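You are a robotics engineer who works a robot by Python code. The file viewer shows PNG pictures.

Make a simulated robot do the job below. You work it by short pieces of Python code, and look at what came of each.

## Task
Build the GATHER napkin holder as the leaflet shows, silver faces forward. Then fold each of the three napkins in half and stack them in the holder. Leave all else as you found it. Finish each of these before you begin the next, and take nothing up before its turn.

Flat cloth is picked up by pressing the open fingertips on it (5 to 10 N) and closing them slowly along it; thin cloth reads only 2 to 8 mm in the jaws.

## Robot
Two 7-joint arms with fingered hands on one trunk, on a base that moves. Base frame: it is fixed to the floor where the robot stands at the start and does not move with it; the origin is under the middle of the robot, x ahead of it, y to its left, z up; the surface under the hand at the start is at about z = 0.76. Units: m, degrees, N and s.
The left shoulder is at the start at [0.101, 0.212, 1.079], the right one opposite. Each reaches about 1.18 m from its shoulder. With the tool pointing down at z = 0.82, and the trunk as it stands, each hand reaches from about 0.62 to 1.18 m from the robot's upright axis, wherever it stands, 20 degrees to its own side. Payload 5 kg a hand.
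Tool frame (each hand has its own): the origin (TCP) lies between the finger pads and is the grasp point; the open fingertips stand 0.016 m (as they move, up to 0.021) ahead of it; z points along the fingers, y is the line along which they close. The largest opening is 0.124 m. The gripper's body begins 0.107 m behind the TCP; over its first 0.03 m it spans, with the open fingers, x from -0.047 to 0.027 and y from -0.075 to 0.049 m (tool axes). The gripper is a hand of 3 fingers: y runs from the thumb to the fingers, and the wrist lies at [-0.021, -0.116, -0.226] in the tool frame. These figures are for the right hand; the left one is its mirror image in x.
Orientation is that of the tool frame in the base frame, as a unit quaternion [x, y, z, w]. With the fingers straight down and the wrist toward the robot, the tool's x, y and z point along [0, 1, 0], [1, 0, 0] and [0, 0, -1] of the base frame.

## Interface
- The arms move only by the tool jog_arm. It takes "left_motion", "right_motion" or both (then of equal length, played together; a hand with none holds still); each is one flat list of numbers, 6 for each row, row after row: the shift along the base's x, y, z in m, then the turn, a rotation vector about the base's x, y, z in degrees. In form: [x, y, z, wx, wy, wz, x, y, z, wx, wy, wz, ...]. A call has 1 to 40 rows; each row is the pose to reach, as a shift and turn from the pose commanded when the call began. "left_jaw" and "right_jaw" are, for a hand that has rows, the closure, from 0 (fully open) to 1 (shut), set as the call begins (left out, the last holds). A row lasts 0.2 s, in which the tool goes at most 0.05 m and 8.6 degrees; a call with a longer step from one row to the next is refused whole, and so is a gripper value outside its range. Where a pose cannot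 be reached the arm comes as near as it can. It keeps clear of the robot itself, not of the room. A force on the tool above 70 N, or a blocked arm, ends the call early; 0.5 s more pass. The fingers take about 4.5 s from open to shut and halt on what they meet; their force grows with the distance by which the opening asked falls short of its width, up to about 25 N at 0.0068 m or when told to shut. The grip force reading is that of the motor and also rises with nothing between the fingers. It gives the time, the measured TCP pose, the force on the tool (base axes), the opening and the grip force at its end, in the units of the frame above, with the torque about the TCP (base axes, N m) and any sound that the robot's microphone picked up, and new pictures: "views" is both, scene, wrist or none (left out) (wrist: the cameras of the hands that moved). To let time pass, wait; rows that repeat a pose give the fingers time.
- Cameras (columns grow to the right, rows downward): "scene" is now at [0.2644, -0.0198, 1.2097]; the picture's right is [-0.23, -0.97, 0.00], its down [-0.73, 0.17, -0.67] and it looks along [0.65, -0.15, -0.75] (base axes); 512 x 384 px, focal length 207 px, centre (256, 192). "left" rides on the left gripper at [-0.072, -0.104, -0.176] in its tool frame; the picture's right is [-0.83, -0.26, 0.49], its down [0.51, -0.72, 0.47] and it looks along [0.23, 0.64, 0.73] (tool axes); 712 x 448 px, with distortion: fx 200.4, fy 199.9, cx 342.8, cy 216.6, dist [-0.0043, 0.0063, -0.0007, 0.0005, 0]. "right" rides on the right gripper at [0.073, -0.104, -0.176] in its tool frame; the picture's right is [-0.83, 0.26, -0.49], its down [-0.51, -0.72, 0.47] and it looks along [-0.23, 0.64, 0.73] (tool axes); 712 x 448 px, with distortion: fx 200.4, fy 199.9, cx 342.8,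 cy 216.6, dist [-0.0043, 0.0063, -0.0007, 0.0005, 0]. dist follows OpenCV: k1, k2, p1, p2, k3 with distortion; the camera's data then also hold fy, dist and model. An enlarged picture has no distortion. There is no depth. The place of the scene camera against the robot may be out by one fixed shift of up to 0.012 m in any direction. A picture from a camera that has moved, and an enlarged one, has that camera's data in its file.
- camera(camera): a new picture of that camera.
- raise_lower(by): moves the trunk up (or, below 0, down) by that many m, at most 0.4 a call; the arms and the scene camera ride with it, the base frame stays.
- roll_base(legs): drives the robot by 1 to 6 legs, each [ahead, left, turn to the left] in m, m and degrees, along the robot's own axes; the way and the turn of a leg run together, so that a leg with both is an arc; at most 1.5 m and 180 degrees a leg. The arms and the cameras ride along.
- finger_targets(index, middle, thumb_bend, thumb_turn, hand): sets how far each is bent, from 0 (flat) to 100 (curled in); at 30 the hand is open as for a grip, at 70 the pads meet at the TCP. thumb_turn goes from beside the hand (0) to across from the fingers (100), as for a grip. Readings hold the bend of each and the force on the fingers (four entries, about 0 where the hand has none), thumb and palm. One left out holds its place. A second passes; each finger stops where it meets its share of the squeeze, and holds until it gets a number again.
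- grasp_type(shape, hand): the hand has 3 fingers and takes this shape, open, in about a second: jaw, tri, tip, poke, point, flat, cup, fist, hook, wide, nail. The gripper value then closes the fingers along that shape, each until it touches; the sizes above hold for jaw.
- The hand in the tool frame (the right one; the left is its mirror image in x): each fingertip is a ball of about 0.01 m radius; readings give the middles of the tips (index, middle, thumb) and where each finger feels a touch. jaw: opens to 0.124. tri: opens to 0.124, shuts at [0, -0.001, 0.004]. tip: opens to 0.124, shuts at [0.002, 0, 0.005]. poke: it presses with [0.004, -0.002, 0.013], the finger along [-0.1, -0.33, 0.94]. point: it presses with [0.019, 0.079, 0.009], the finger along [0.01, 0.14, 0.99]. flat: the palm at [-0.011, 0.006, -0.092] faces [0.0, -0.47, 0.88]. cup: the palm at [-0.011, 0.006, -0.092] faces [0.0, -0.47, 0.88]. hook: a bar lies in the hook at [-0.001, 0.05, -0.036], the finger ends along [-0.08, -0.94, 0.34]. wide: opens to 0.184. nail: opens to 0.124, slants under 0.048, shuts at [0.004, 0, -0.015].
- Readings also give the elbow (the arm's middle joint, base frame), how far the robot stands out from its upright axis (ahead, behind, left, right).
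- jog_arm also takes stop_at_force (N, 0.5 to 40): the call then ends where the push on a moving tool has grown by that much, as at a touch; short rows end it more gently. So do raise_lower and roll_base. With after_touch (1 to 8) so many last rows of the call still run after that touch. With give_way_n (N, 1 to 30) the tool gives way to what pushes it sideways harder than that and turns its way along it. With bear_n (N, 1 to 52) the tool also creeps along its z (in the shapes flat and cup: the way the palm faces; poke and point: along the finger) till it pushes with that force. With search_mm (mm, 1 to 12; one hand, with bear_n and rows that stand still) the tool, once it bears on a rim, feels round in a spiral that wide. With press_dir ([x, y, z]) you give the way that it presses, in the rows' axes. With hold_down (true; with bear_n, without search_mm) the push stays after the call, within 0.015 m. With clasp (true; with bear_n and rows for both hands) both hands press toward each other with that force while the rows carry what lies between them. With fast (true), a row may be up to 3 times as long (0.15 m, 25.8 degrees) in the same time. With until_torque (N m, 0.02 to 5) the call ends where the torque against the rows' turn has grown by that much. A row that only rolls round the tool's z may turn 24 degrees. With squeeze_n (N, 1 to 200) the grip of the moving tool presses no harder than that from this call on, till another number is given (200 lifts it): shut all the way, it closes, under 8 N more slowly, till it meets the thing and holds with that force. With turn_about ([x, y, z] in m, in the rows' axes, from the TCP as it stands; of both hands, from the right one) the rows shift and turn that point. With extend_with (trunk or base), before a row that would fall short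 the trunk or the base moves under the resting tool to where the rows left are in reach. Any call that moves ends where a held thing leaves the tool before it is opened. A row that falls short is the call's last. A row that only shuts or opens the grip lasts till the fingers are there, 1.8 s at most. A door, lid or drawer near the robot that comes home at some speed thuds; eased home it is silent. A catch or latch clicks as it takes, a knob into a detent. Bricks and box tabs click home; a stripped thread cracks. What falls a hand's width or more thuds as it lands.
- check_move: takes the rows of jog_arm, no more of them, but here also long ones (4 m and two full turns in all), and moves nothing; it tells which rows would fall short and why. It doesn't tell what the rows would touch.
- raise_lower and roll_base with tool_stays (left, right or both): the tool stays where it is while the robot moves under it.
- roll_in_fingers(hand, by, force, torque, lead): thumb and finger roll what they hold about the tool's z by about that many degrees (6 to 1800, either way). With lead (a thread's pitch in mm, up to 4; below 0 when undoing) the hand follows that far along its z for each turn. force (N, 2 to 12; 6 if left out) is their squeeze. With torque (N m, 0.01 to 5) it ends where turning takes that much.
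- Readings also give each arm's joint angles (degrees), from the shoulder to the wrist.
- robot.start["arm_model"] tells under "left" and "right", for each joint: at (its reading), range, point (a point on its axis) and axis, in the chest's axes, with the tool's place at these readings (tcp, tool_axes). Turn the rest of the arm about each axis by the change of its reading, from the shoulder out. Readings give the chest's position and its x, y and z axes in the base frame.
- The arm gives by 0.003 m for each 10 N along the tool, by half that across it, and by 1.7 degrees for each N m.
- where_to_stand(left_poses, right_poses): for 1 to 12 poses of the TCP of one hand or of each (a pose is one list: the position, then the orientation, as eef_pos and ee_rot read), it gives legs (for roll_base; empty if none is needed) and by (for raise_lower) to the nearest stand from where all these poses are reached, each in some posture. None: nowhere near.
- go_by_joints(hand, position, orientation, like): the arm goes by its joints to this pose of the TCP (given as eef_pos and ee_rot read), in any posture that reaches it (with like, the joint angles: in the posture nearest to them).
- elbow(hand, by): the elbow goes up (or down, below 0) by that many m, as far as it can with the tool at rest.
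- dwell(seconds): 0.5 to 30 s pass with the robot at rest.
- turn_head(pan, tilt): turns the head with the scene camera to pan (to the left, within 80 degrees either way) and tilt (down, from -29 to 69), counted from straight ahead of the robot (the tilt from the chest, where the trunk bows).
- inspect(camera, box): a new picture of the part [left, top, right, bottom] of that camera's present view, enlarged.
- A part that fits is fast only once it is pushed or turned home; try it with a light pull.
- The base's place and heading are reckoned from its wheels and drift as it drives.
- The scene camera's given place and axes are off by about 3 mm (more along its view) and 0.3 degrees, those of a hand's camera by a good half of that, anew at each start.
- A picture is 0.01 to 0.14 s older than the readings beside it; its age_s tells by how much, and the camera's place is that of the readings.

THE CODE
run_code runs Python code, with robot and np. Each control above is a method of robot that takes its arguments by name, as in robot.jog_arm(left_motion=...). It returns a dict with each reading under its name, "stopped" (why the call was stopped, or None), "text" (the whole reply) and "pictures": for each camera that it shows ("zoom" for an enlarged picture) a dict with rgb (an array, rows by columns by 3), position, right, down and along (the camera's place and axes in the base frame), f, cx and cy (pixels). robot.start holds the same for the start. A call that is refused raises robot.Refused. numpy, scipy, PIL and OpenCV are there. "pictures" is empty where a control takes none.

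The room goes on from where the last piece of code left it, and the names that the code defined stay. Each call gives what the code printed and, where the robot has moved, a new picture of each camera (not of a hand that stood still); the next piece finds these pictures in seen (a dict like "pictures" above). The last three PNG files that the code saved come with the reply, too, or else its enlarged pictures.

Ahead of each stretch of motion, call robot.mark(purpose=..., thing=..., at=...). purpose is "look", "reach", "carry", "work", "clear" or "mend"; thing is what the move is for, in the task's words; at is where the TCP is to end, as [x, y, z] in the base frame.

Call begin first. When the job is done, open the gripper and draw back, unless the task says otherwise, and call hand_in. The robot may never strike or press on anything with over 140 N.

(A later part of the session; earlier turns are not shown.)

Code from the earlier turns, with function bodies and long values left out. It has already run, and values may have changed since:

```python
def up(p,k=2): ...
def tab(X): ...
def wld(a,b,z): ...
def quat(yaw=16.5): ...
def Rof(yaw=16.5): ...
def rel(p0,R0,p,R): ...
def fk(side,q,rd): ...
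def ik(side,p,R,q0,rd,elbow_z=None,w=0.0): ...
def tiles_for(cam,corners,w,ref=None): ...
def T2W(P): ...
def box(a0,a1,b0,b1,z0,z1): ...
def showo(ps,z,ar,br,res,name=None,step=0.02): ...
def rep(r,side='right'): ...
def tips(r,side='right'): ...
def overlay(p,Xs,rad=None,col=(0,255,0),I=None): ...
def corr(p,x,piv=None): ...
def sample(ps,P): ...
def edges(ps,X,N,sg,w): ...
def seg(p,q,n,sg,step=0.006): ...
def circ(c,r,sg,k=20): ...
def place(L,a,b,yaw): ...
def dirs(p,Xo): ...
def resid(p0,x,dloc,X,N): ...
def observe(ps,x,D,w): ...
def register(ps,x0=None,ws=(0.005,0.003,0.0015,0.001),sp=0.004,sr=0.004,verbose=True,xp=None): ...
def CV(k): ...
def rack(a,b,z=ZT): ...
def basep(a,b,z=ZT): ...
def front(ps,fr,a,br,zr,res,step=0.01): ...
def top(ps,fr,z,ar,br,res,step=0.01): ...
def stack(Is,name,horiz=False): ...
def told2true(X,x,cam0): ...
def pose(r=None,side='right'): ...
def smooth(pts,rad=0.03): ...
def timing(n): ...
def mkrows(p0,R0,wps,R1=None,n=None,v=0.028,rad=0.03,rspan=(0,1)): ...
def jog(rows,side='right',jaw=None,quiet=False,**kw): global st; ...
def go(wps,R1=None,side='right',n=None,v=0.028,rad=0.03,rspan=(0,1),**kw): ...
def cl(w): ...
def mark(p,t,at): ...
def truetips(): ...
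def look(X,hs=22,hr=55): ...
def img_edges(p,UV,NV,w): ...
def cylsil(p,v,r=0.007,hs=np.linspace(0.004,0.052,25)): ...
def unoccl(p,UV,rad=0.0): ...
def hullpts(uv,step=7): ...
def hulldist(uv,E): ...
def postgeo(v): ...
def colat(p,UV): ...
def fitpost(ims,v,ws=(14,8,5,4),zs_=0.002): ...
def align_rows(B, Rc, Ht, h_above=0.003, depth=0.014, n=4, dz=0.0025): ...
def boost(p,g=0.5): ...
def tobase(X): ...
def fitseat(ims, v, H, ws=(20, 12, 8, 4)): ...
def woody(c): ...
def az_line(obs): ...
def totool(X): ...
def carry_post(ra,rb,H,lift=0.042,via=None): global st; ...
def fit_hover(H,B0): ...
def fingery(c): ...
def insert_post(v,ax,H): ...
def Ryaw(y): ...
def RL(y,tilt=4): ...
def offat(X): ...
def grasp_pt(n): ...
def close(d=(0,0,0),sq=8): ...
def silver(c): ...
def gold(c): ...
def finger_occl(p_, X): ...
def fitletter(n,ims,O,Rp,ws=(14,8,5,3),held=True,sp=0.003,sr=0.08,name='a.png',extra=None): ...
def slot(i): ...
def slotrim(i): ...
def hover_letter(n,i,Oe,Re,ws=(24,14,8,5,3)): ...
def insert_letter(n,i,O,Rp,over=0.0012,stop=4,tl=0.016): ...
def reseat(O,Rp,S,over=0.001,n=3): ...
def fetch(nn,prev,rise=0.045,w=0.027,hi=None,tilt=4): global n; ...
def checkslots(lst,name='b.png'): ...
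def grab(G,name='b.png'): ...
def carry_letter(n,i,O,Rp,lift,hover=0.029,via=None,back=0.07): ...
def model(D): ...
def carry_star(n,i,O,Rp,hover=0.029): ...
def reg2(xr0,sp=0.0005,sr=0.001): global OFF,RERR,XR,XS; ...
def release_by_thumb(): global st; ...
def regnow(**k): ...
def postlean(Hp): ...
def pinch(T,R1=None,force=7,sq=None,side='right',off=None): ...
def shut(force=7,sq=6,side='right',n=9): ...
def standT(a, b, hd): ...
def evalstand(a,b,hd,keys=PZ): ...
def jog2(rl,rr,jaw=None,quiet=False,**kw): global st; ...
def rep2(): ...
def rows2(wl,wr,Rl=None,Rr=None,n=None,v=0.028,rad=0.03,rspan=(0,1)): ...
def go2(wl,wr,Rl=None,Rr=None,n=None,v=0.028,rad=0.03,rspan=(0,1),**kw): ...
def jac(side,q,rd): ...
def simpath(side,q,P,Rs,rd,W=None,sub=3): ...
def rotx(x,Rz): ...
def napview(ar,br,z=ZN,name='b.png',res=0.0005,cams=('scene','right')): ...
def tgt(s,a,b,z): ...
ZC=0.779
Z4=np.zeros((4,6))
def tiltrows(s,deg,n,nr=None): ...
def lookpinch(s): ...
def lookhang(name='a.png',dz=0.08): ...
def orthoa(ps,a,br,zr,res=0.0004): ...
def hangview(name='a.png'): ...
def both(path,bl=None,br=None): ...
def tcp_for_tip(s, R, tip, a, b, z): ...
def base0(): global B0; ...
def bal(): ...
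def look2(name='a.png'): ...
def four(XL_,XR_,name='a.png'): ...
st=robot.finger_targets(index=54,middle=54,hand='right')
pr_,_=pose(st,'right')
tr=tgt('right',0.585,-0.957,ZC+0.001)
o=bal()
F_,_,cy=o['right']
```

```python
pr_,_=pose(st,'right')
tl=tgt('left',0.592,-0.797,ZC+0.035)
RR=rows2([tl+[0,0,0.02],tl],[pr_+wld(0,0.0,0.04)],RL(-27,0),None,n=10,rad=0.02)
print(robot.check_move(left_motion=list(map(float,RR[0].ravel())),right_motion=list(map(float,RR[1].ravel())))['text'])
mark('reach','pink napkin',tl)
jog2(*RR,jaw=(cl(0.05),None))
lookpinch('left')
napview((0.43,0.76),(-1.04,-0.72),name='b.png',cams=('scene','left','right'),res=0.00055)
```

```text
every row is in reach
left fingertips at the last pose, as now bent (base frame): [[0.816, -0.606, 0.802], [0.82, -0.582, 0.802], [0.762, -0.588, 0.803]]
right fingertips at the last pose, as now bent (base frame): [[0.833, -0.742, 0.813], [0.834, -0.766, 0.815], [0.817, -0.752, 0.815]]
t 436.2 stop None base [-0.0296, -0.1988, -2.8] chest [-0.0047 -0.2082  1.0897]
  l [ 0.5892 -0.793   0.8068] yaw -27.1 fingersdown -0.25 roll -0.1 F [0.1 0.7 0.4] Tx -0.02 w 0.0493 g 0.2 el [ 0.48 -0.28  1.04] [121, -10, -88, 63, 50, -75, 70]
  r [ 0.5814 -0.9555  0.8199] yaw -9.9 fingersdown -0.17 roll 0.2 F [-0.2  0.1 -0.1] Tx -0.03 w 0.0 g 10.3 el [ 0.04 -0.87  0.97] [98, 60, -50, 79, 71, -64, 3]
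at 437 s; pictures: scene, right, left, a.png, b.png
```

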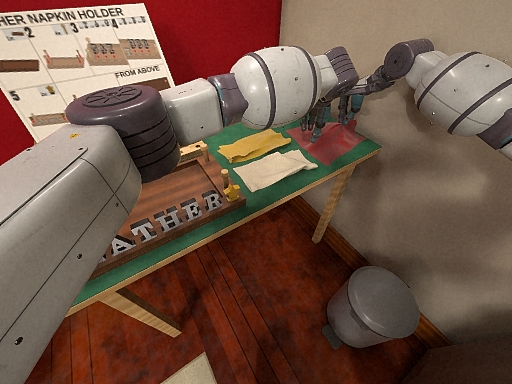

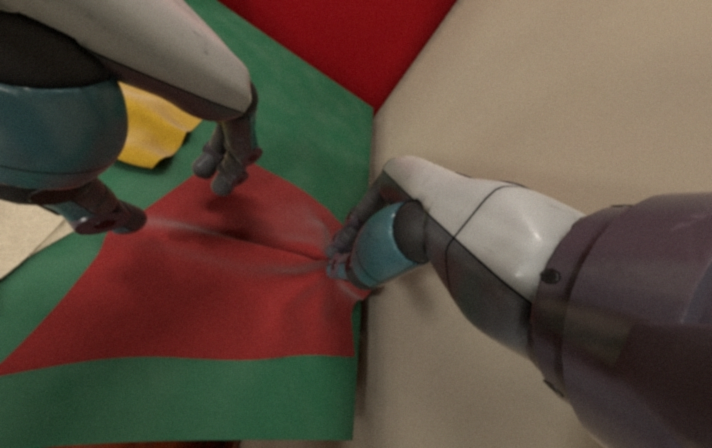

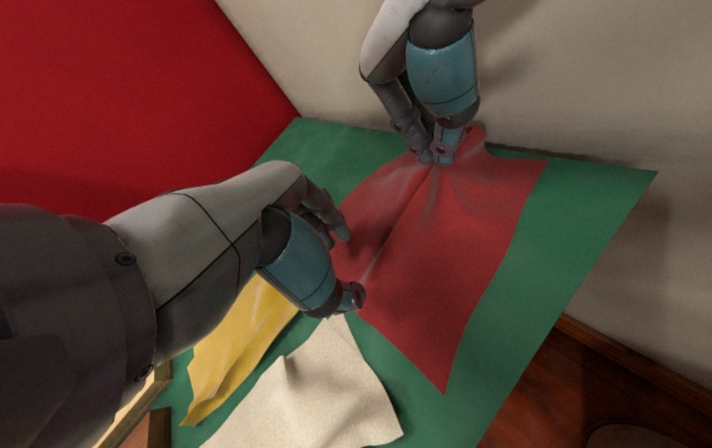

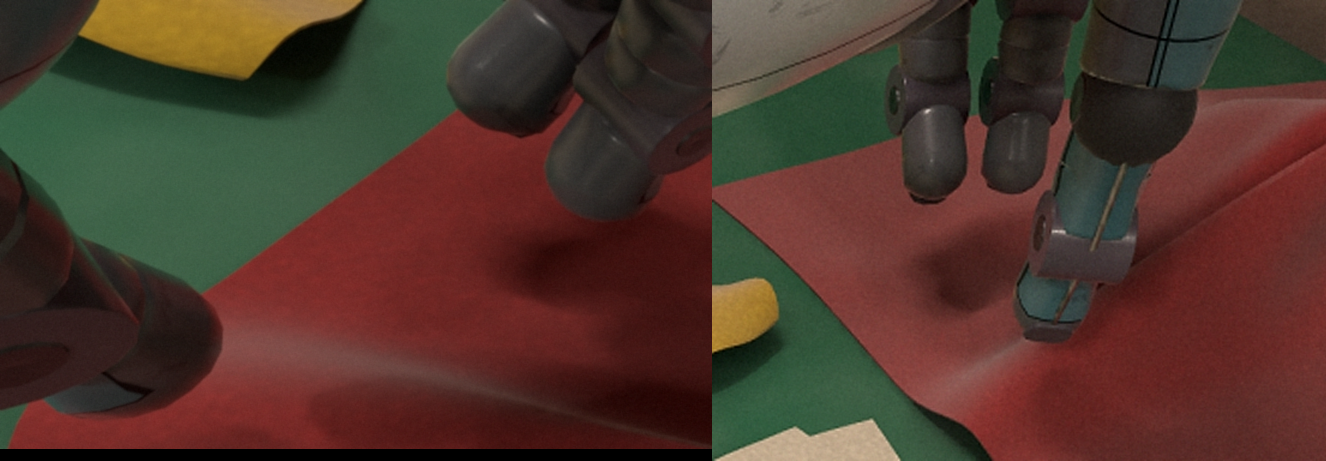

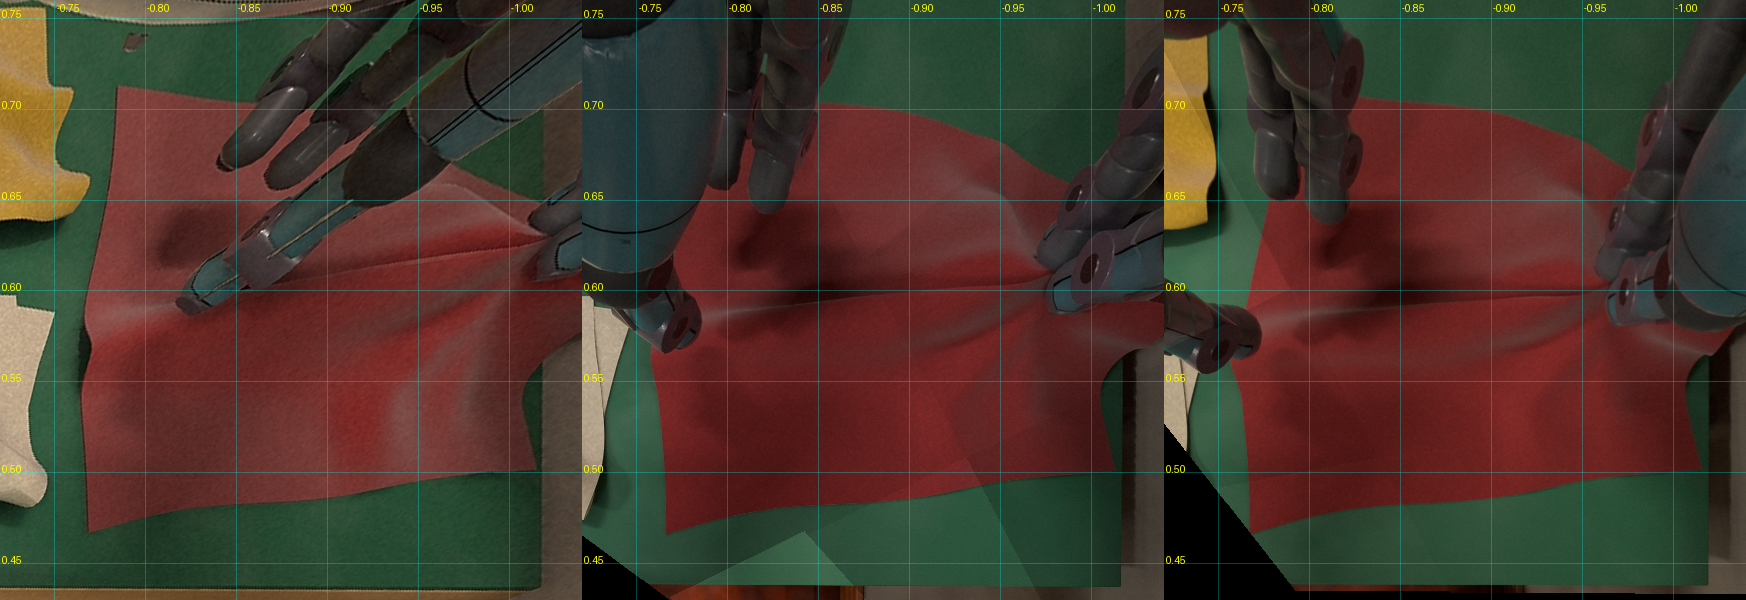

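```python
tl=tgt('left',0.590,-0.802,ZC+0.0005)
mark('work','pink napkin',tl)
go([tl],RL(-27,-0.1),side='left',n=5,quiet=True); rep2(); base0()
jog(Z4[:3],'left',bear_n=2.5,press_dir=[0,0,-1],quiet=True); rep2(); o=bal()
F_,_,cy=o['left']
if st['stopped'] is None and F_>1.0:
    R_=tiltrows('left',float(np.clip(-cy/0.036,-1,1))*0.3,10,1); R_[:,3:]+=tiltrows('left',0.3,10)[:,3:]
    jog(R_,'left',jaw=1.0,squeeze_n=10,bear_n=3,press_dir=[0,0,-1],quiet=True); rep2(); bal()
lookpinch('left')
napview((0.43,0.76),(-1.04,-0.72),name='b.png',cams=('scene','left','right'),res=0.00055)
```

```text
t 438.5 stop None base [-0.0295, -0.1989, -2.8] chest [-0.0047 -0.2084  1.0898]
  l [ 0.5873 -0.7972  0.7728] yaw -27.1 fingersdown 0.41 roll 0.0 F [0.3 0.4 0.6] Tx 0.05 w 0.0493 g 0.0 el [ 0.47 -0.28  1.02] [120, -11, -90, 61, 49, -74, 71]
  r [ 0.5814 -0.9553  0.8192] yaw -9.9 fingersdown -0.09 roll 0.2 F [-0.1 -0.1  0.2] Tx 0.01 w 0.0 g 10.0 el [ 0.04 -0.87  0.97] [97, 60, -50, 79, 71, -64, 3]
t 439.2 stop None base [-0.0296, -0.1989, -2.8] chest [-0.0048 -0.2082  1.0898]
  l [ 0.5877 -0.7976  0.7718] yaw -27.1 fingersdown 0.34 roll 0.1 F [0.1 0.5 2. ] Tx -0.08 w 0.0493 g 0.2 el [ 0.47 -0.28  1.02] [119, -11, -90, 61, 49, -73, 71]
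  r [ 0.5814 -0.9551  0.8195] yaw -9.9 fingersdown -0.09 roll 0.2 F [-0.1 -0.1 -0.1] Tx -0.02 w 0.0 g 9.7 el [ 0.04 -0.87  0.97] [98, 60, -50, 79, 71, -64, 3]
   left Fz 1.4 cop y mm 54 [[-0.0082, 0.0347, 0.004], [0.0162, 0.0349, 0.0043], [-0.0004, -0.0359, 0.0038]] [0.8, 0.0, 0.0, 0.1, 0.0, 0.0] [0.11, 0.5, 0.92]
   right Fz -0.3 cop y mm 42 [[0.0079, 0.0054, 0.0053], [-0.0151, 0.002, 0.004], [0.0004, -0.0109, 0.0042]] [0.0, 0.1, 0.1, 0.0, 0.1, 0.0] [-0.06, -0.02, 0.02]
t 441.7 stop None base [-0.0296, -0.1989, -2.8] chest [-0.0051 -0.208   1.0899]
  l [ 0.5866 -0.7974  0.7726] yaw -27.1 fingersdown 0.07 roll -0.1 F [-1.8  1.   4.4] Tx 0.05 w 0.0 g 10.4 el [ 0.47 -0.28  1.02] [119, -11, -90, 62, 49, -73, 71]
  r [ 0.5811 -0.955   0.8198] yaw -9.9 fingersdown -0.26 roll 0.2 F [-0.2  0.2 -0.1] Tx -0.01 w 0.0 g 10.2 el [ 0.04 -0.87  0.97] [97, 60, -50, 79, 71, -64, 3]
   left Fz 3.8 cop y mm -14 [[-0.0088, 0.004, 0.0047], [0.0149, 0.0022, 0.005], [0.0002, -0.0141, 0.0048]] [0.1, 0.1, 0.0, 0.0, 1.8, 0.0] None
   right Fz -0.3 cop y mm 22 [[0.0079, 0.0054, 0.0053], [-0.0151, 0.002, 0.004], [0.0004, -0.0109, 0.0042]] [0.0, 0.1, 0.0, 0.0, 0.0, 0.0] None
at 443 s; pictures: scene, left, a.png, b.png
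```

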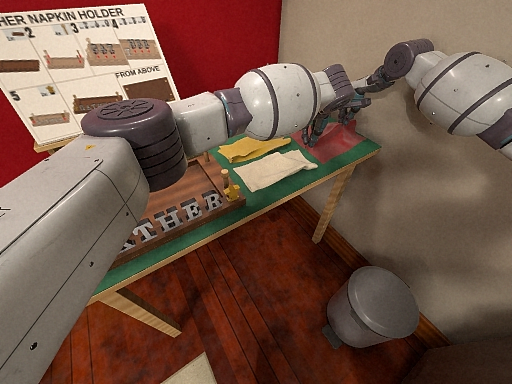

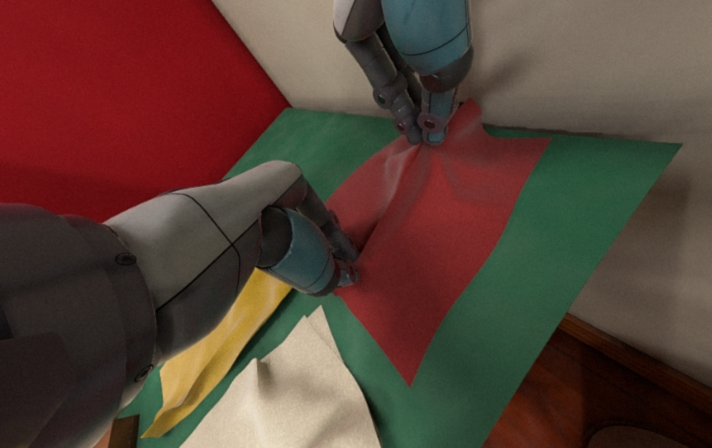

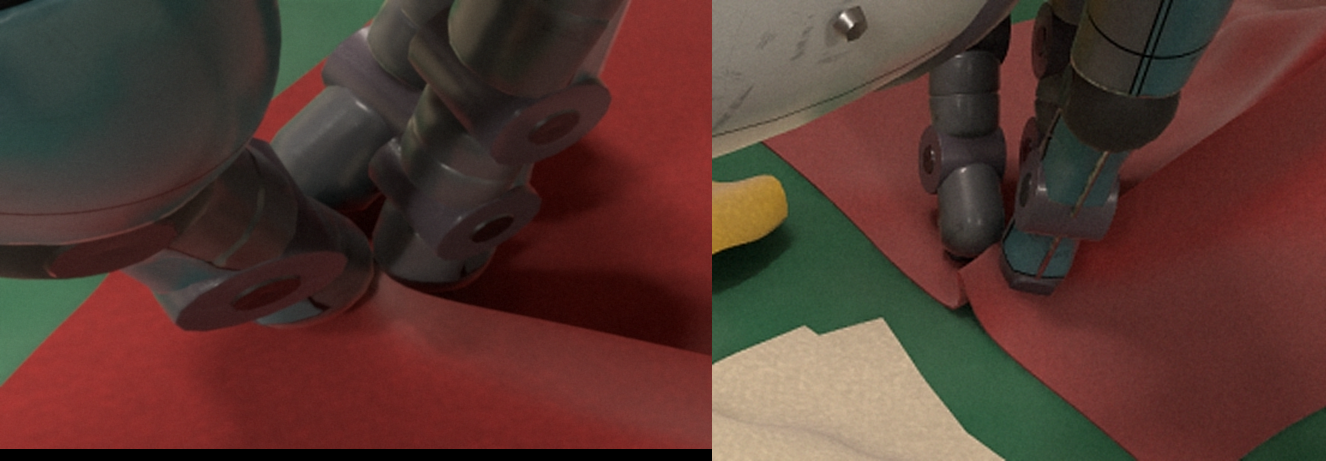

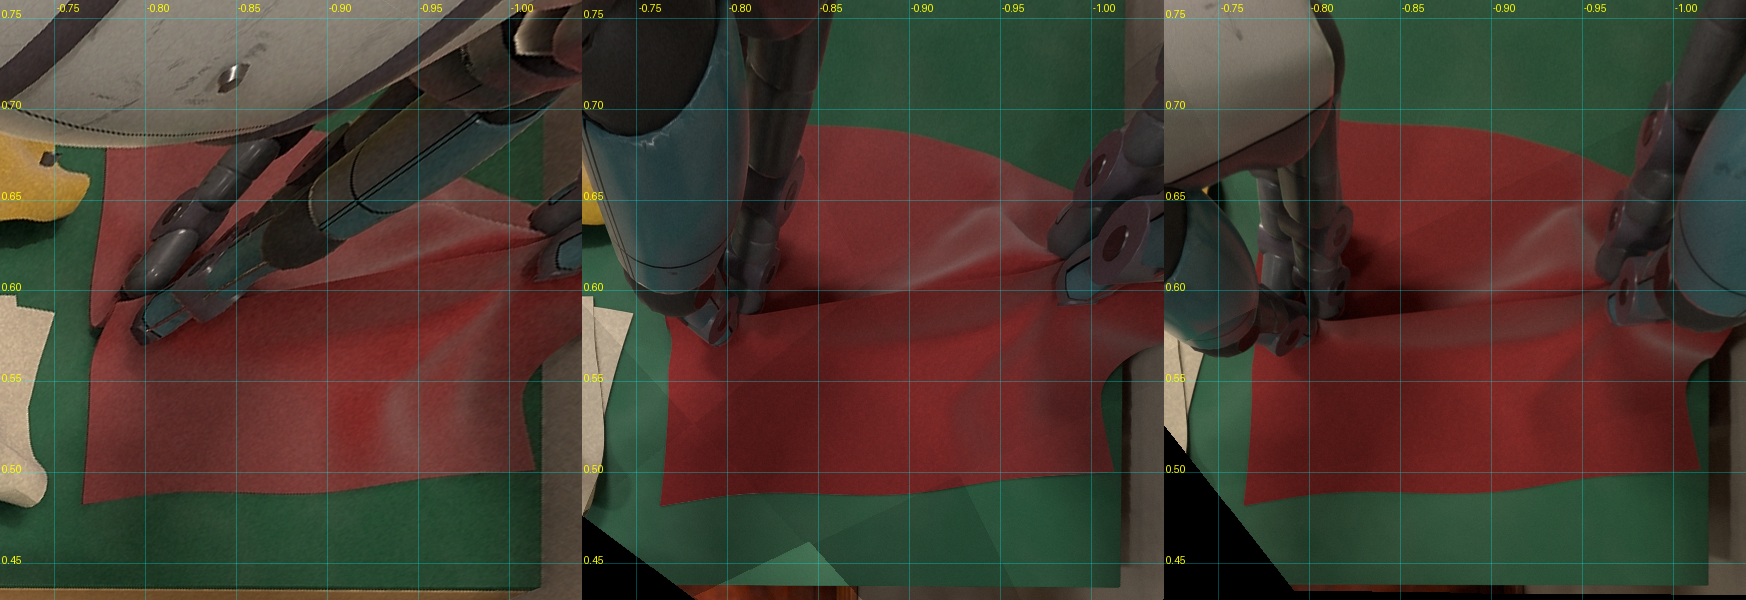

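```python
pl_,_=pose(st,'left'); pr_,_=pose(st,'right')
BL,BR=-0.795,-0.951
wl=[pl_+wld(0,0.001,0.05),tgt('left',0.62,BL,0.89),tgt('left',0.675,BL,0.908)]; wr=[pr_+wld(0,0.001,0.02),tgt('right',0.62,BR,0.89),tgt('right',0.675,BR,0.908)]
RR=rows2(wl,wr,RL(-25,0),RL(-9,0),n=12,rad=0.03)
print(robot.check_move(left_motion=list(map(float,RR[0].ravel())),right_motion=list(map(float,RR[1].ravel())))['text'])
mark('work','pink napkin',wr[-1])
jog2(*RR)
HG=hangview()
```

```text
every row is in reach
left fingertips at the last pose, as now bent (base frame): [[0.871, -0.575, 0.894], [0.873, -0.551, 0.895], [0.856, -0.565, 0.894]]
right fingertips at the last pose, as now bent (base frame): [[0.919, -0.711, 0.904], [0.919, -0.734, 0.905], [0.904, -0.721, 0.905]]
t 448.3 stop None base [-0.0296, -0.1988, -2.8] chest [-0.0045 -0.2081  1.0899]
  l [ 0.673  -0.7905  0.8996] yaw -25.1 fingersdown 0.40 roll -0.1 F [0.  0.7 0.2] Tx -0.05 w 0.0 g 10.2 el [ 0.47 -0.29  1.09] [127, -12, -83, 49, 56, -75, 58]
  r [ 0.6731 -0.9499  0.9079] yaw -9.4 fingersdown 0.51 roll -0.3 F [0.  0.  0.2] Tx 0.01 w 0.0 g 9.7 el [ 0.15 -0.84  1.01] [111, 47, -51, 63, 68, -72, -1]
[ 0.6758 -0.795   0.9066] [ 0.6758 -0.9515  0.9069]
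at 448 s; pictures: scene, right, left, a.png
```

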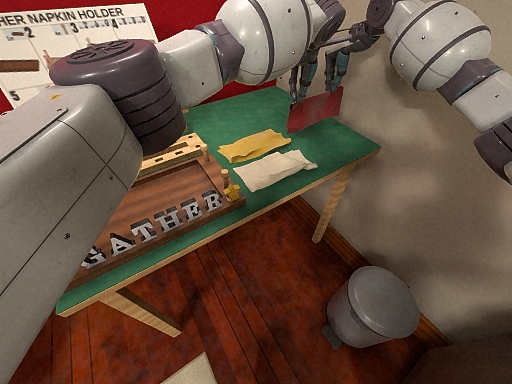

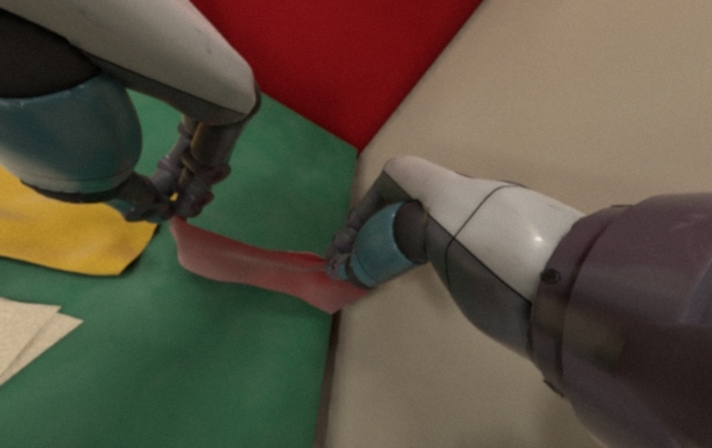

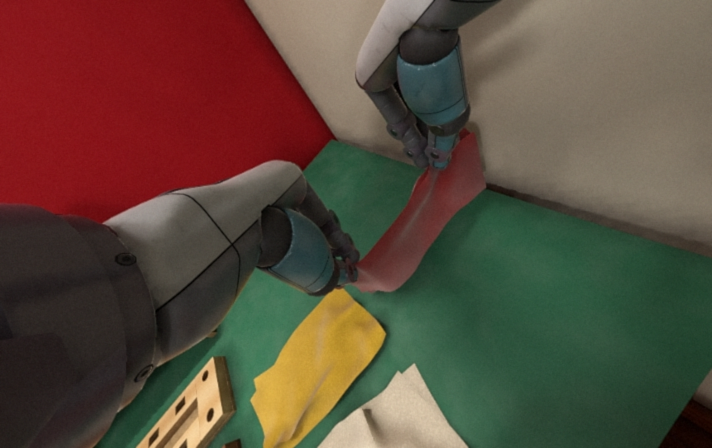

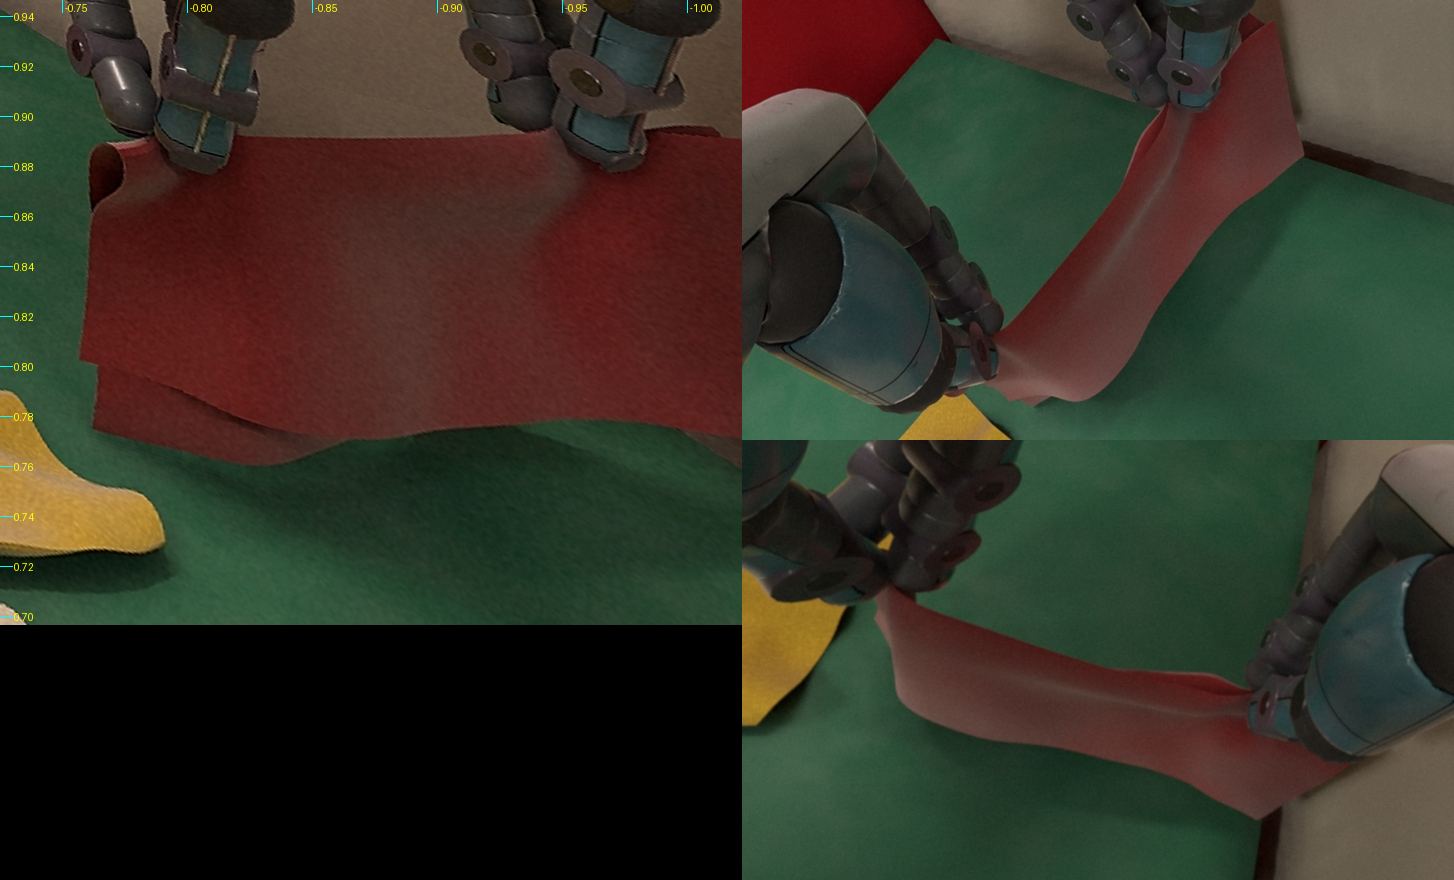

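```python
BL,BR=-0.798,-0.954
wl,wr=both([(0.635,0.888),(0.575,0.850),(0.527,0.812),(0.498,0.787)])
RR=rows2(wl,wr,n=18,rad=0.02)
print(robot.check_move(left_motion=list(map(float,RR[0].ravel())),right_motion=list(map(float,RR[1].ravel())))['text'][:200])
mark('work','pink napkin',wr[-1])
jog2(*RR)
napview((0.43,0.70),(-1.04,-0.72),name='b.png',cams=('scene','left','right'),res=0.00055)
four(wld(0.52,-0.80,0.77),wld(0.52,-0.95,0.77))
```

```text
every row is in reach
left fingertips at the last pose, as now bent (base frame): [[0.702, -0.629, 0.775], [0.701, -0.604, 0.777], [0.687, -0.617, 0.776]]
right fingertips at the last pose, as now ben
t 454.8 stop None base [-0.0296, -0.1989, -2.8] chest [-0.0047 -0.2081  1.0896]
  l [ 0.4954 -0.7936  0.7798] yaw -25.1 fingersdown 0.15 roll -0.2 F [0.  0.7 0.4] Tx -0.04 w 0.0 g 9.5 el [ 0.47 -0.29  1.02] [120, -11, -91, 73, 47, -82, 82]
  r [ 0.4953 -0.9519  0.789 ] yaw -9.3 fingersdown 0.40 roll 0.1 F [ 0.1 -0.   0.2] Tx 0.0 w 0.0 g 9.9 el [-0.06 -0.88  0.98] [88, 71, -48, 90, 75, -59, 5]
at 457 s; pictures: scene, right, left, b.png, a.png
```

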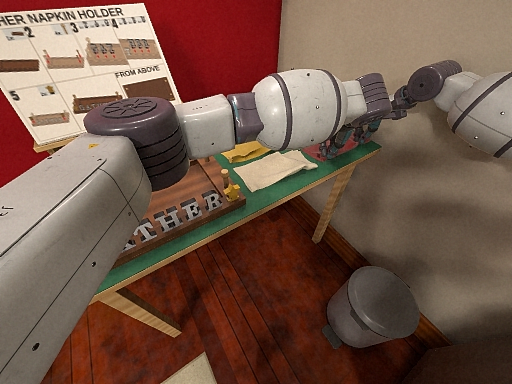

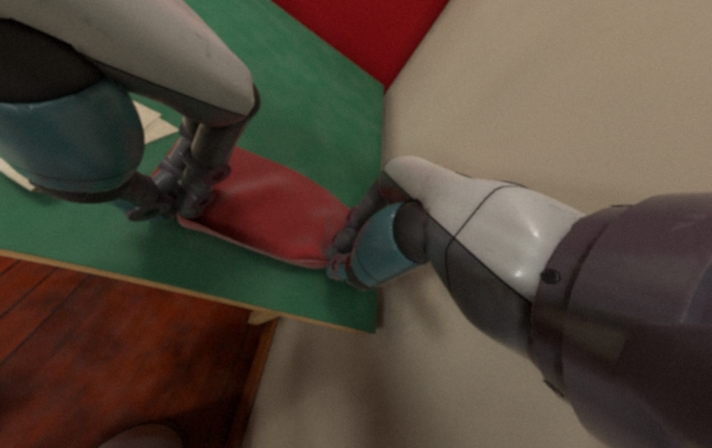

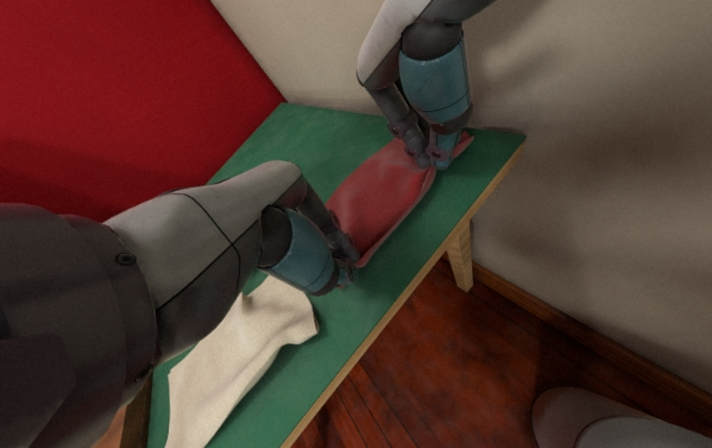

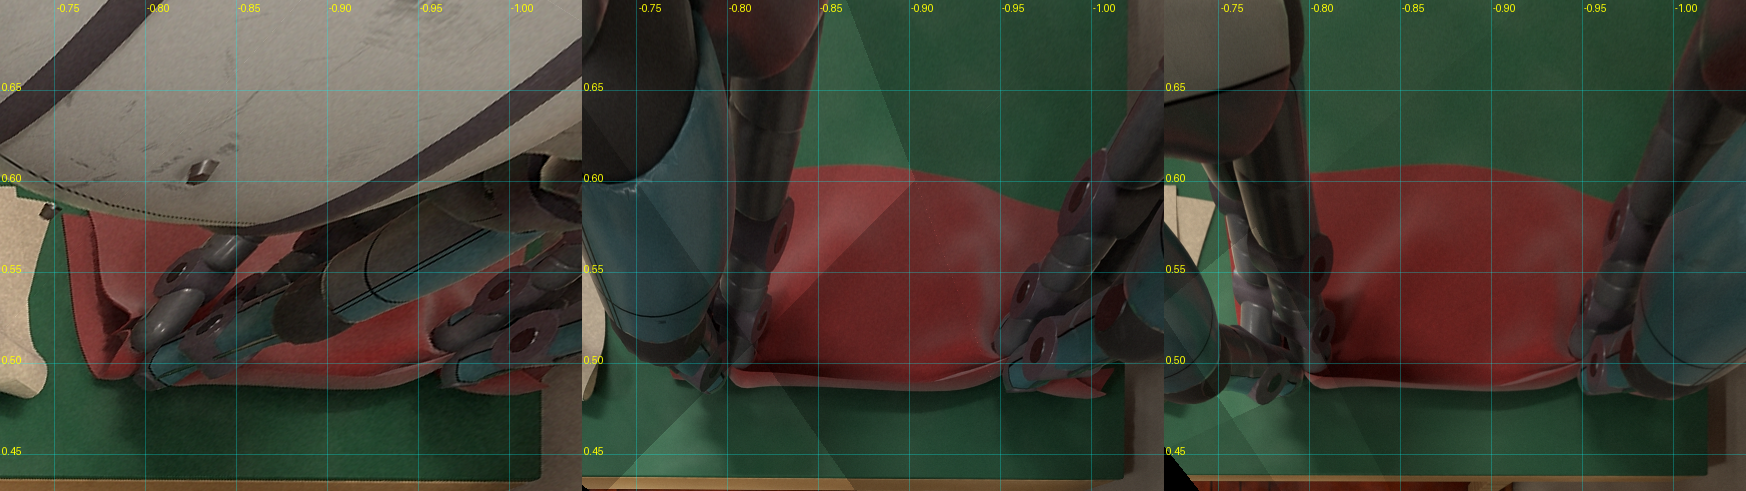

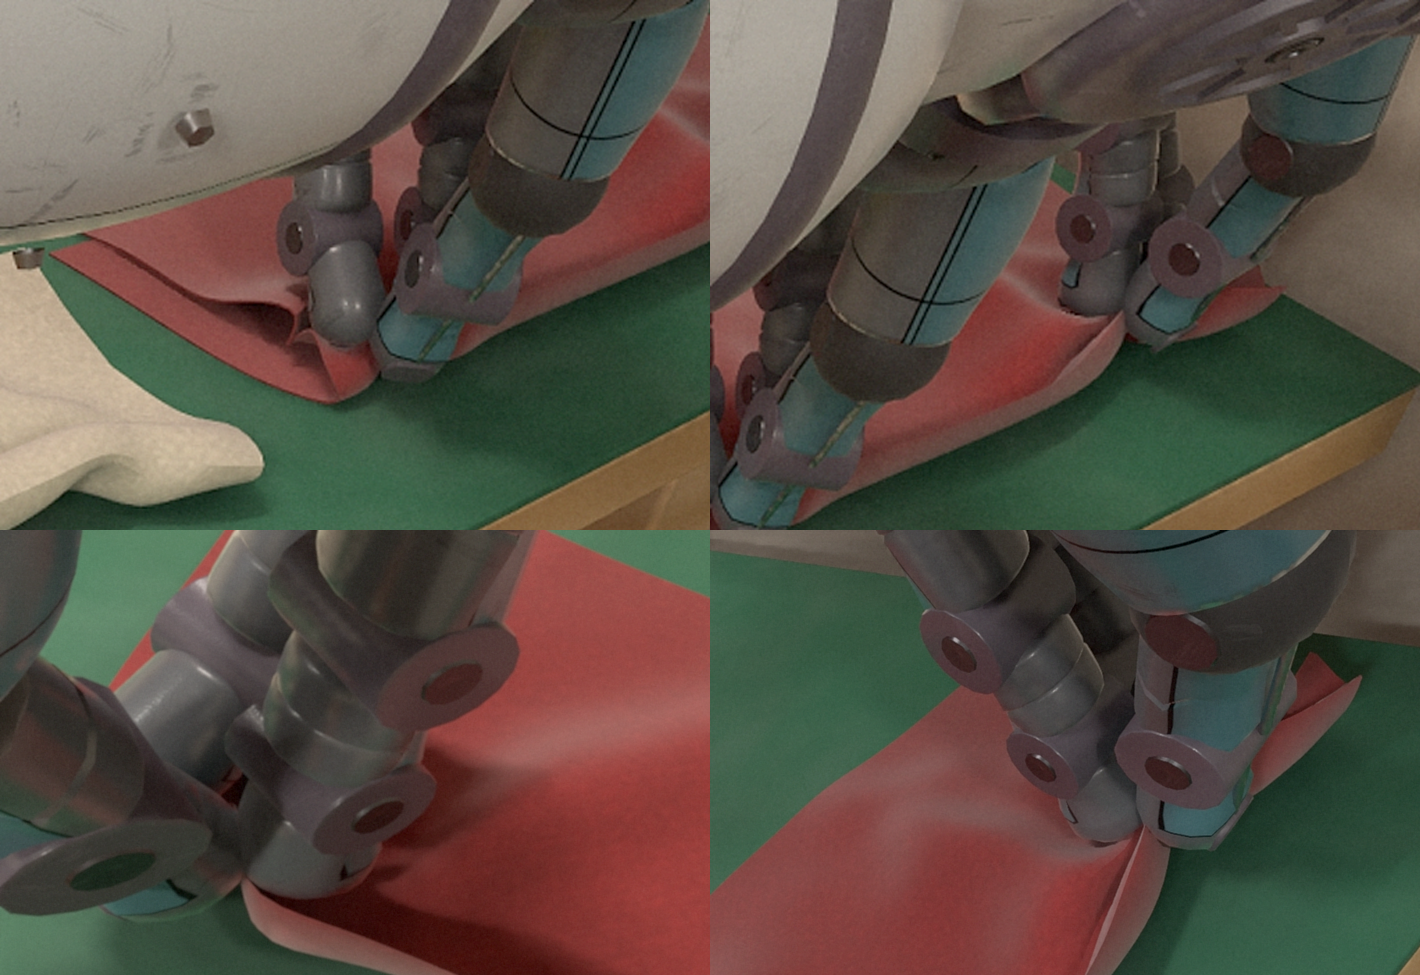

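```python
pl_,_=pose(st,'left'); pr_,_=pose(st,'right')
tl,tr=tgt('left',0.652,-0.538,0.845),tgt('right',0.645,-0.716,0.845)
a_,b_=rows2([pl_+[0,0,0.06],tl],[pr_+[0,0,0.06],tr],RL(-10,0),RL(4,0.2),n=15,rad=0.04)
a_=np.r_[np.zeros((4,6)),a_]; b_=np.r_[np.zeros((4,6)),b_]
print(robot.check_move(left_motion=list(map(float,a_.ravel())),right_motion=list(map(float,b_.ravel())))['text'][:100])
mark('clear','pink napkin',tr)
jog2(a_,b_,jaw=cl(0.04))
napview((0.43,0.70),(-1.04,-0.72),name='b.png',cams=('scene','left','right'),res=0.00055)
napview((0.56,0.83),(-0.79,-0.45),name='c.png',cams=('scene','left','right'),res=0.00055)
```

```text
every row is in reach
left fingertips at the last pose, as now bent (base frame): [[0.778, -0.335, 0
t 463.1 stop None base [-0.0296, -0.1988, -2.8] chest [-0.0045 -0.2081  1.0886]
  l [ 0.649  -0.5331  0.8384] yaw -9.9 fingersdown -0.15 roll -0.2 F [0.5 0.7 0.1] Tx 0.04 w 0.039 g 0.0 el [ 0.56 -0.05  1.05] [123, 20, -87, 98, 50, -90, 87]
  r [ 0.6426 -0.7143  0.8458] yaw 3.9 fingersdown -0.07 roll -0.1 F [0.  0.  0.2] Tx -0.01 w 0.0405 g 0.1 el [ 0.11 -0.84  0.95] [101, 50, -54, 95, 65, -71, 14]
at 463 s; pictures: scene, right, left, b.png, c.png
```

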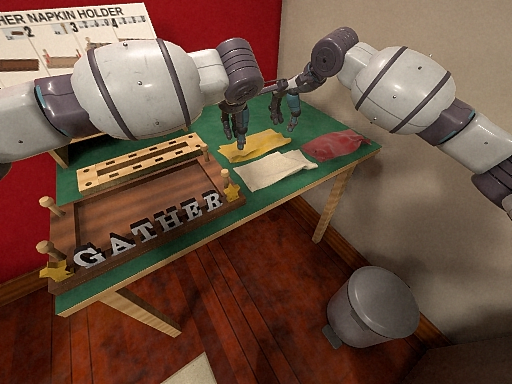

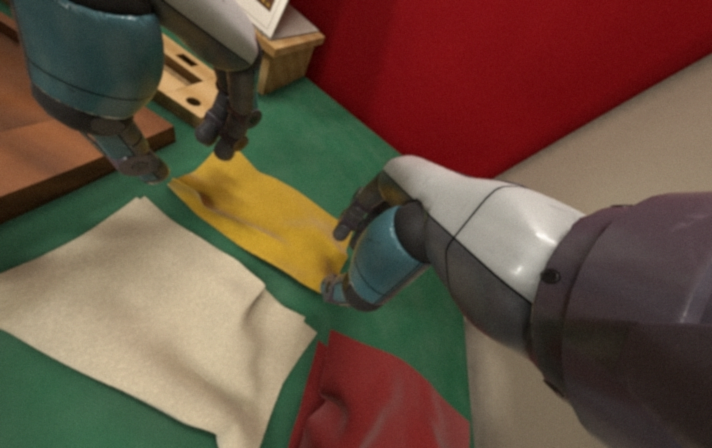

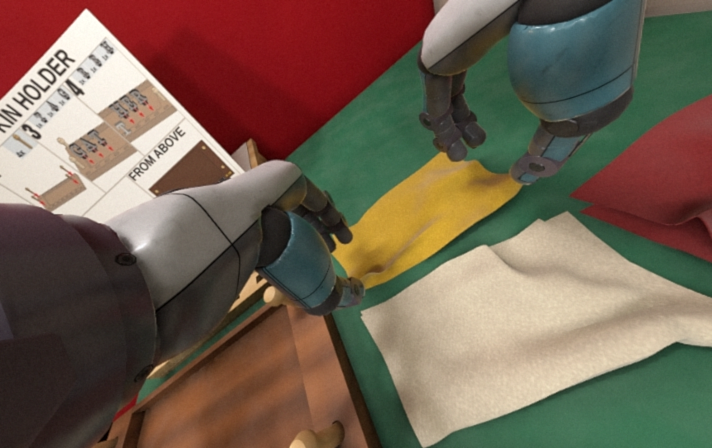

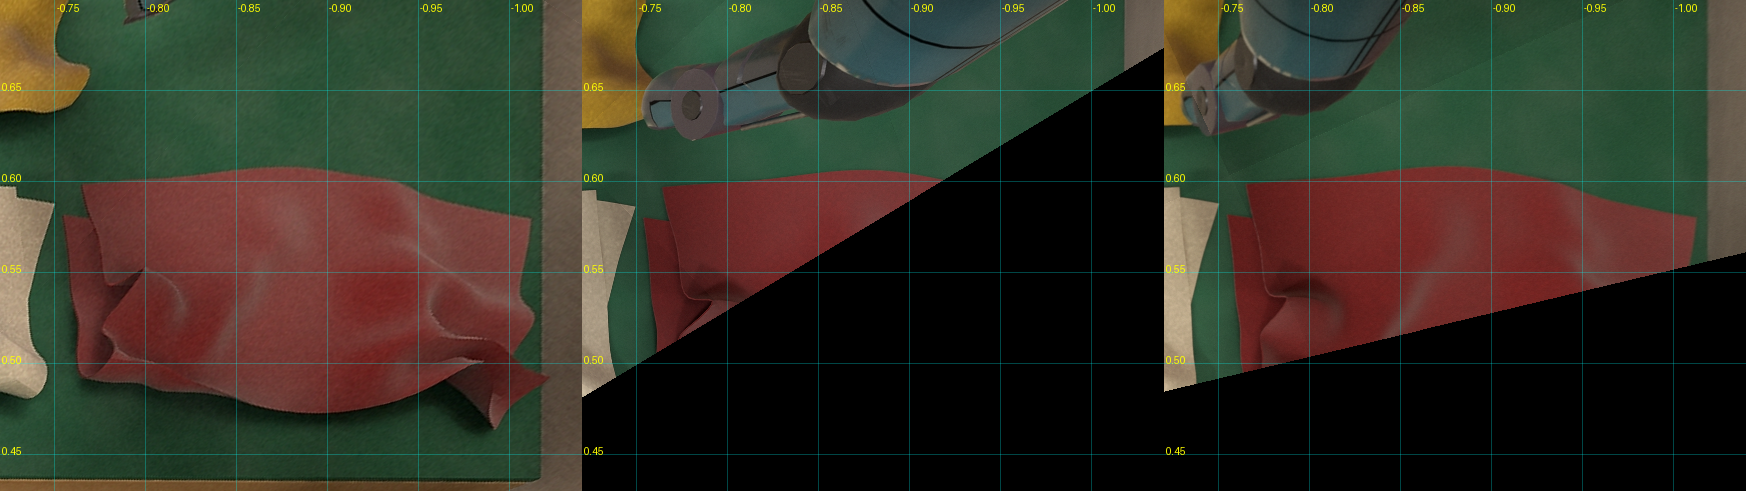

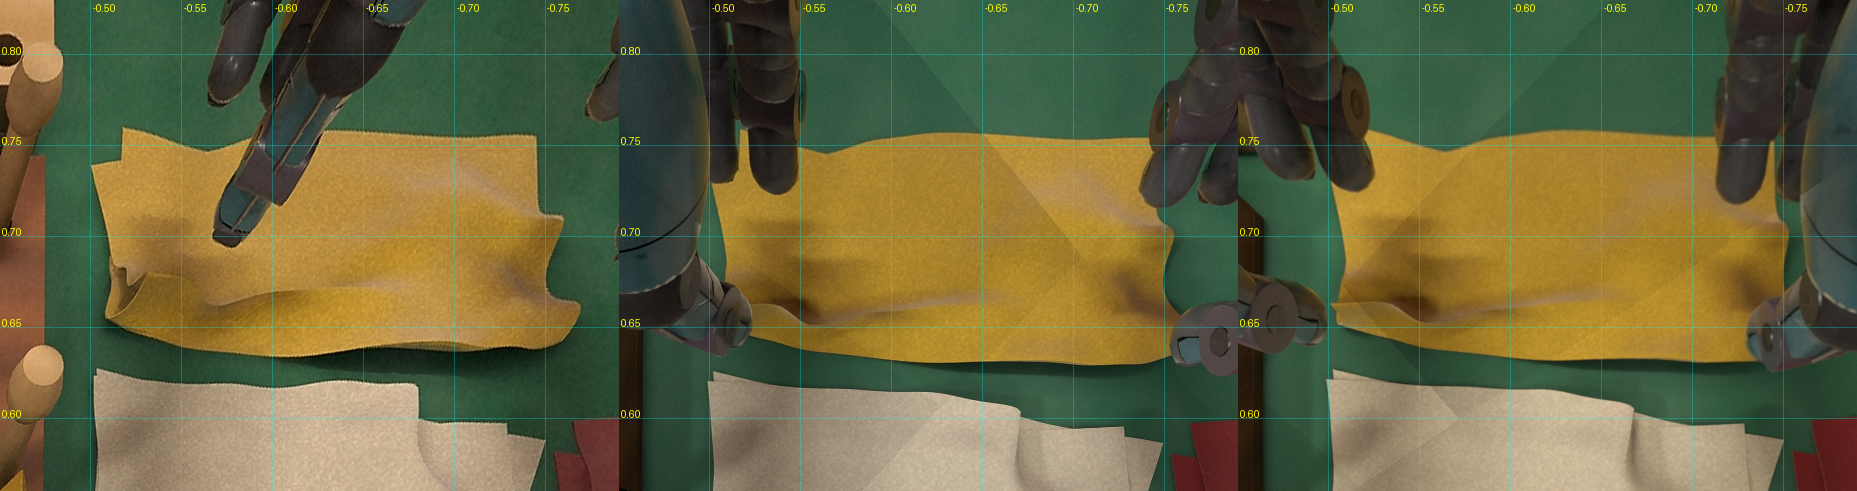

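```python
tl,tr=tgt('left',0.656,-0.538,ZC+0.0015),tgt('right',0.645,-0.716,ZC+0.002)
mark('reach','yellow napkin',tr)
go2([tl],[tr],RL(-8,0.2),RL(4,0.5),n=7,jaw=(cl(0.032),cl(0.04))); base0()
four(wld(0.66,-0.54,0.77),wld(0.65,-0.72,0.77))
```

```text
t 464.9 stop None base [-0.0295, -0.1989, -2.8] chest [-0.0046 -0.2083  1.0894]
  l [ 0.6532 -0.5343  0.7734] yaw -8.1 fingersdown -0.11 roll 0.4 F [-0.   0.6  0. ] Tx -0.02 w 0.0335 g 0.0 el [ 0.56 -0.06  1.01] [119, 19, -90, 96, 45, -88, 89]
  r [ 0.6425 -0.7145  0.7823] yaw 3.9 fingersdown -0.52 roll -0.3 F [-0.  -0.1  0.2] Tx 0.01 w 0.0405 g 0.0 el [ 0.1  -0.84  0.92] [96, 50, -54, 95, 62, -66, 14]
at 465 s; pictures: scene, right, left, a.png
```

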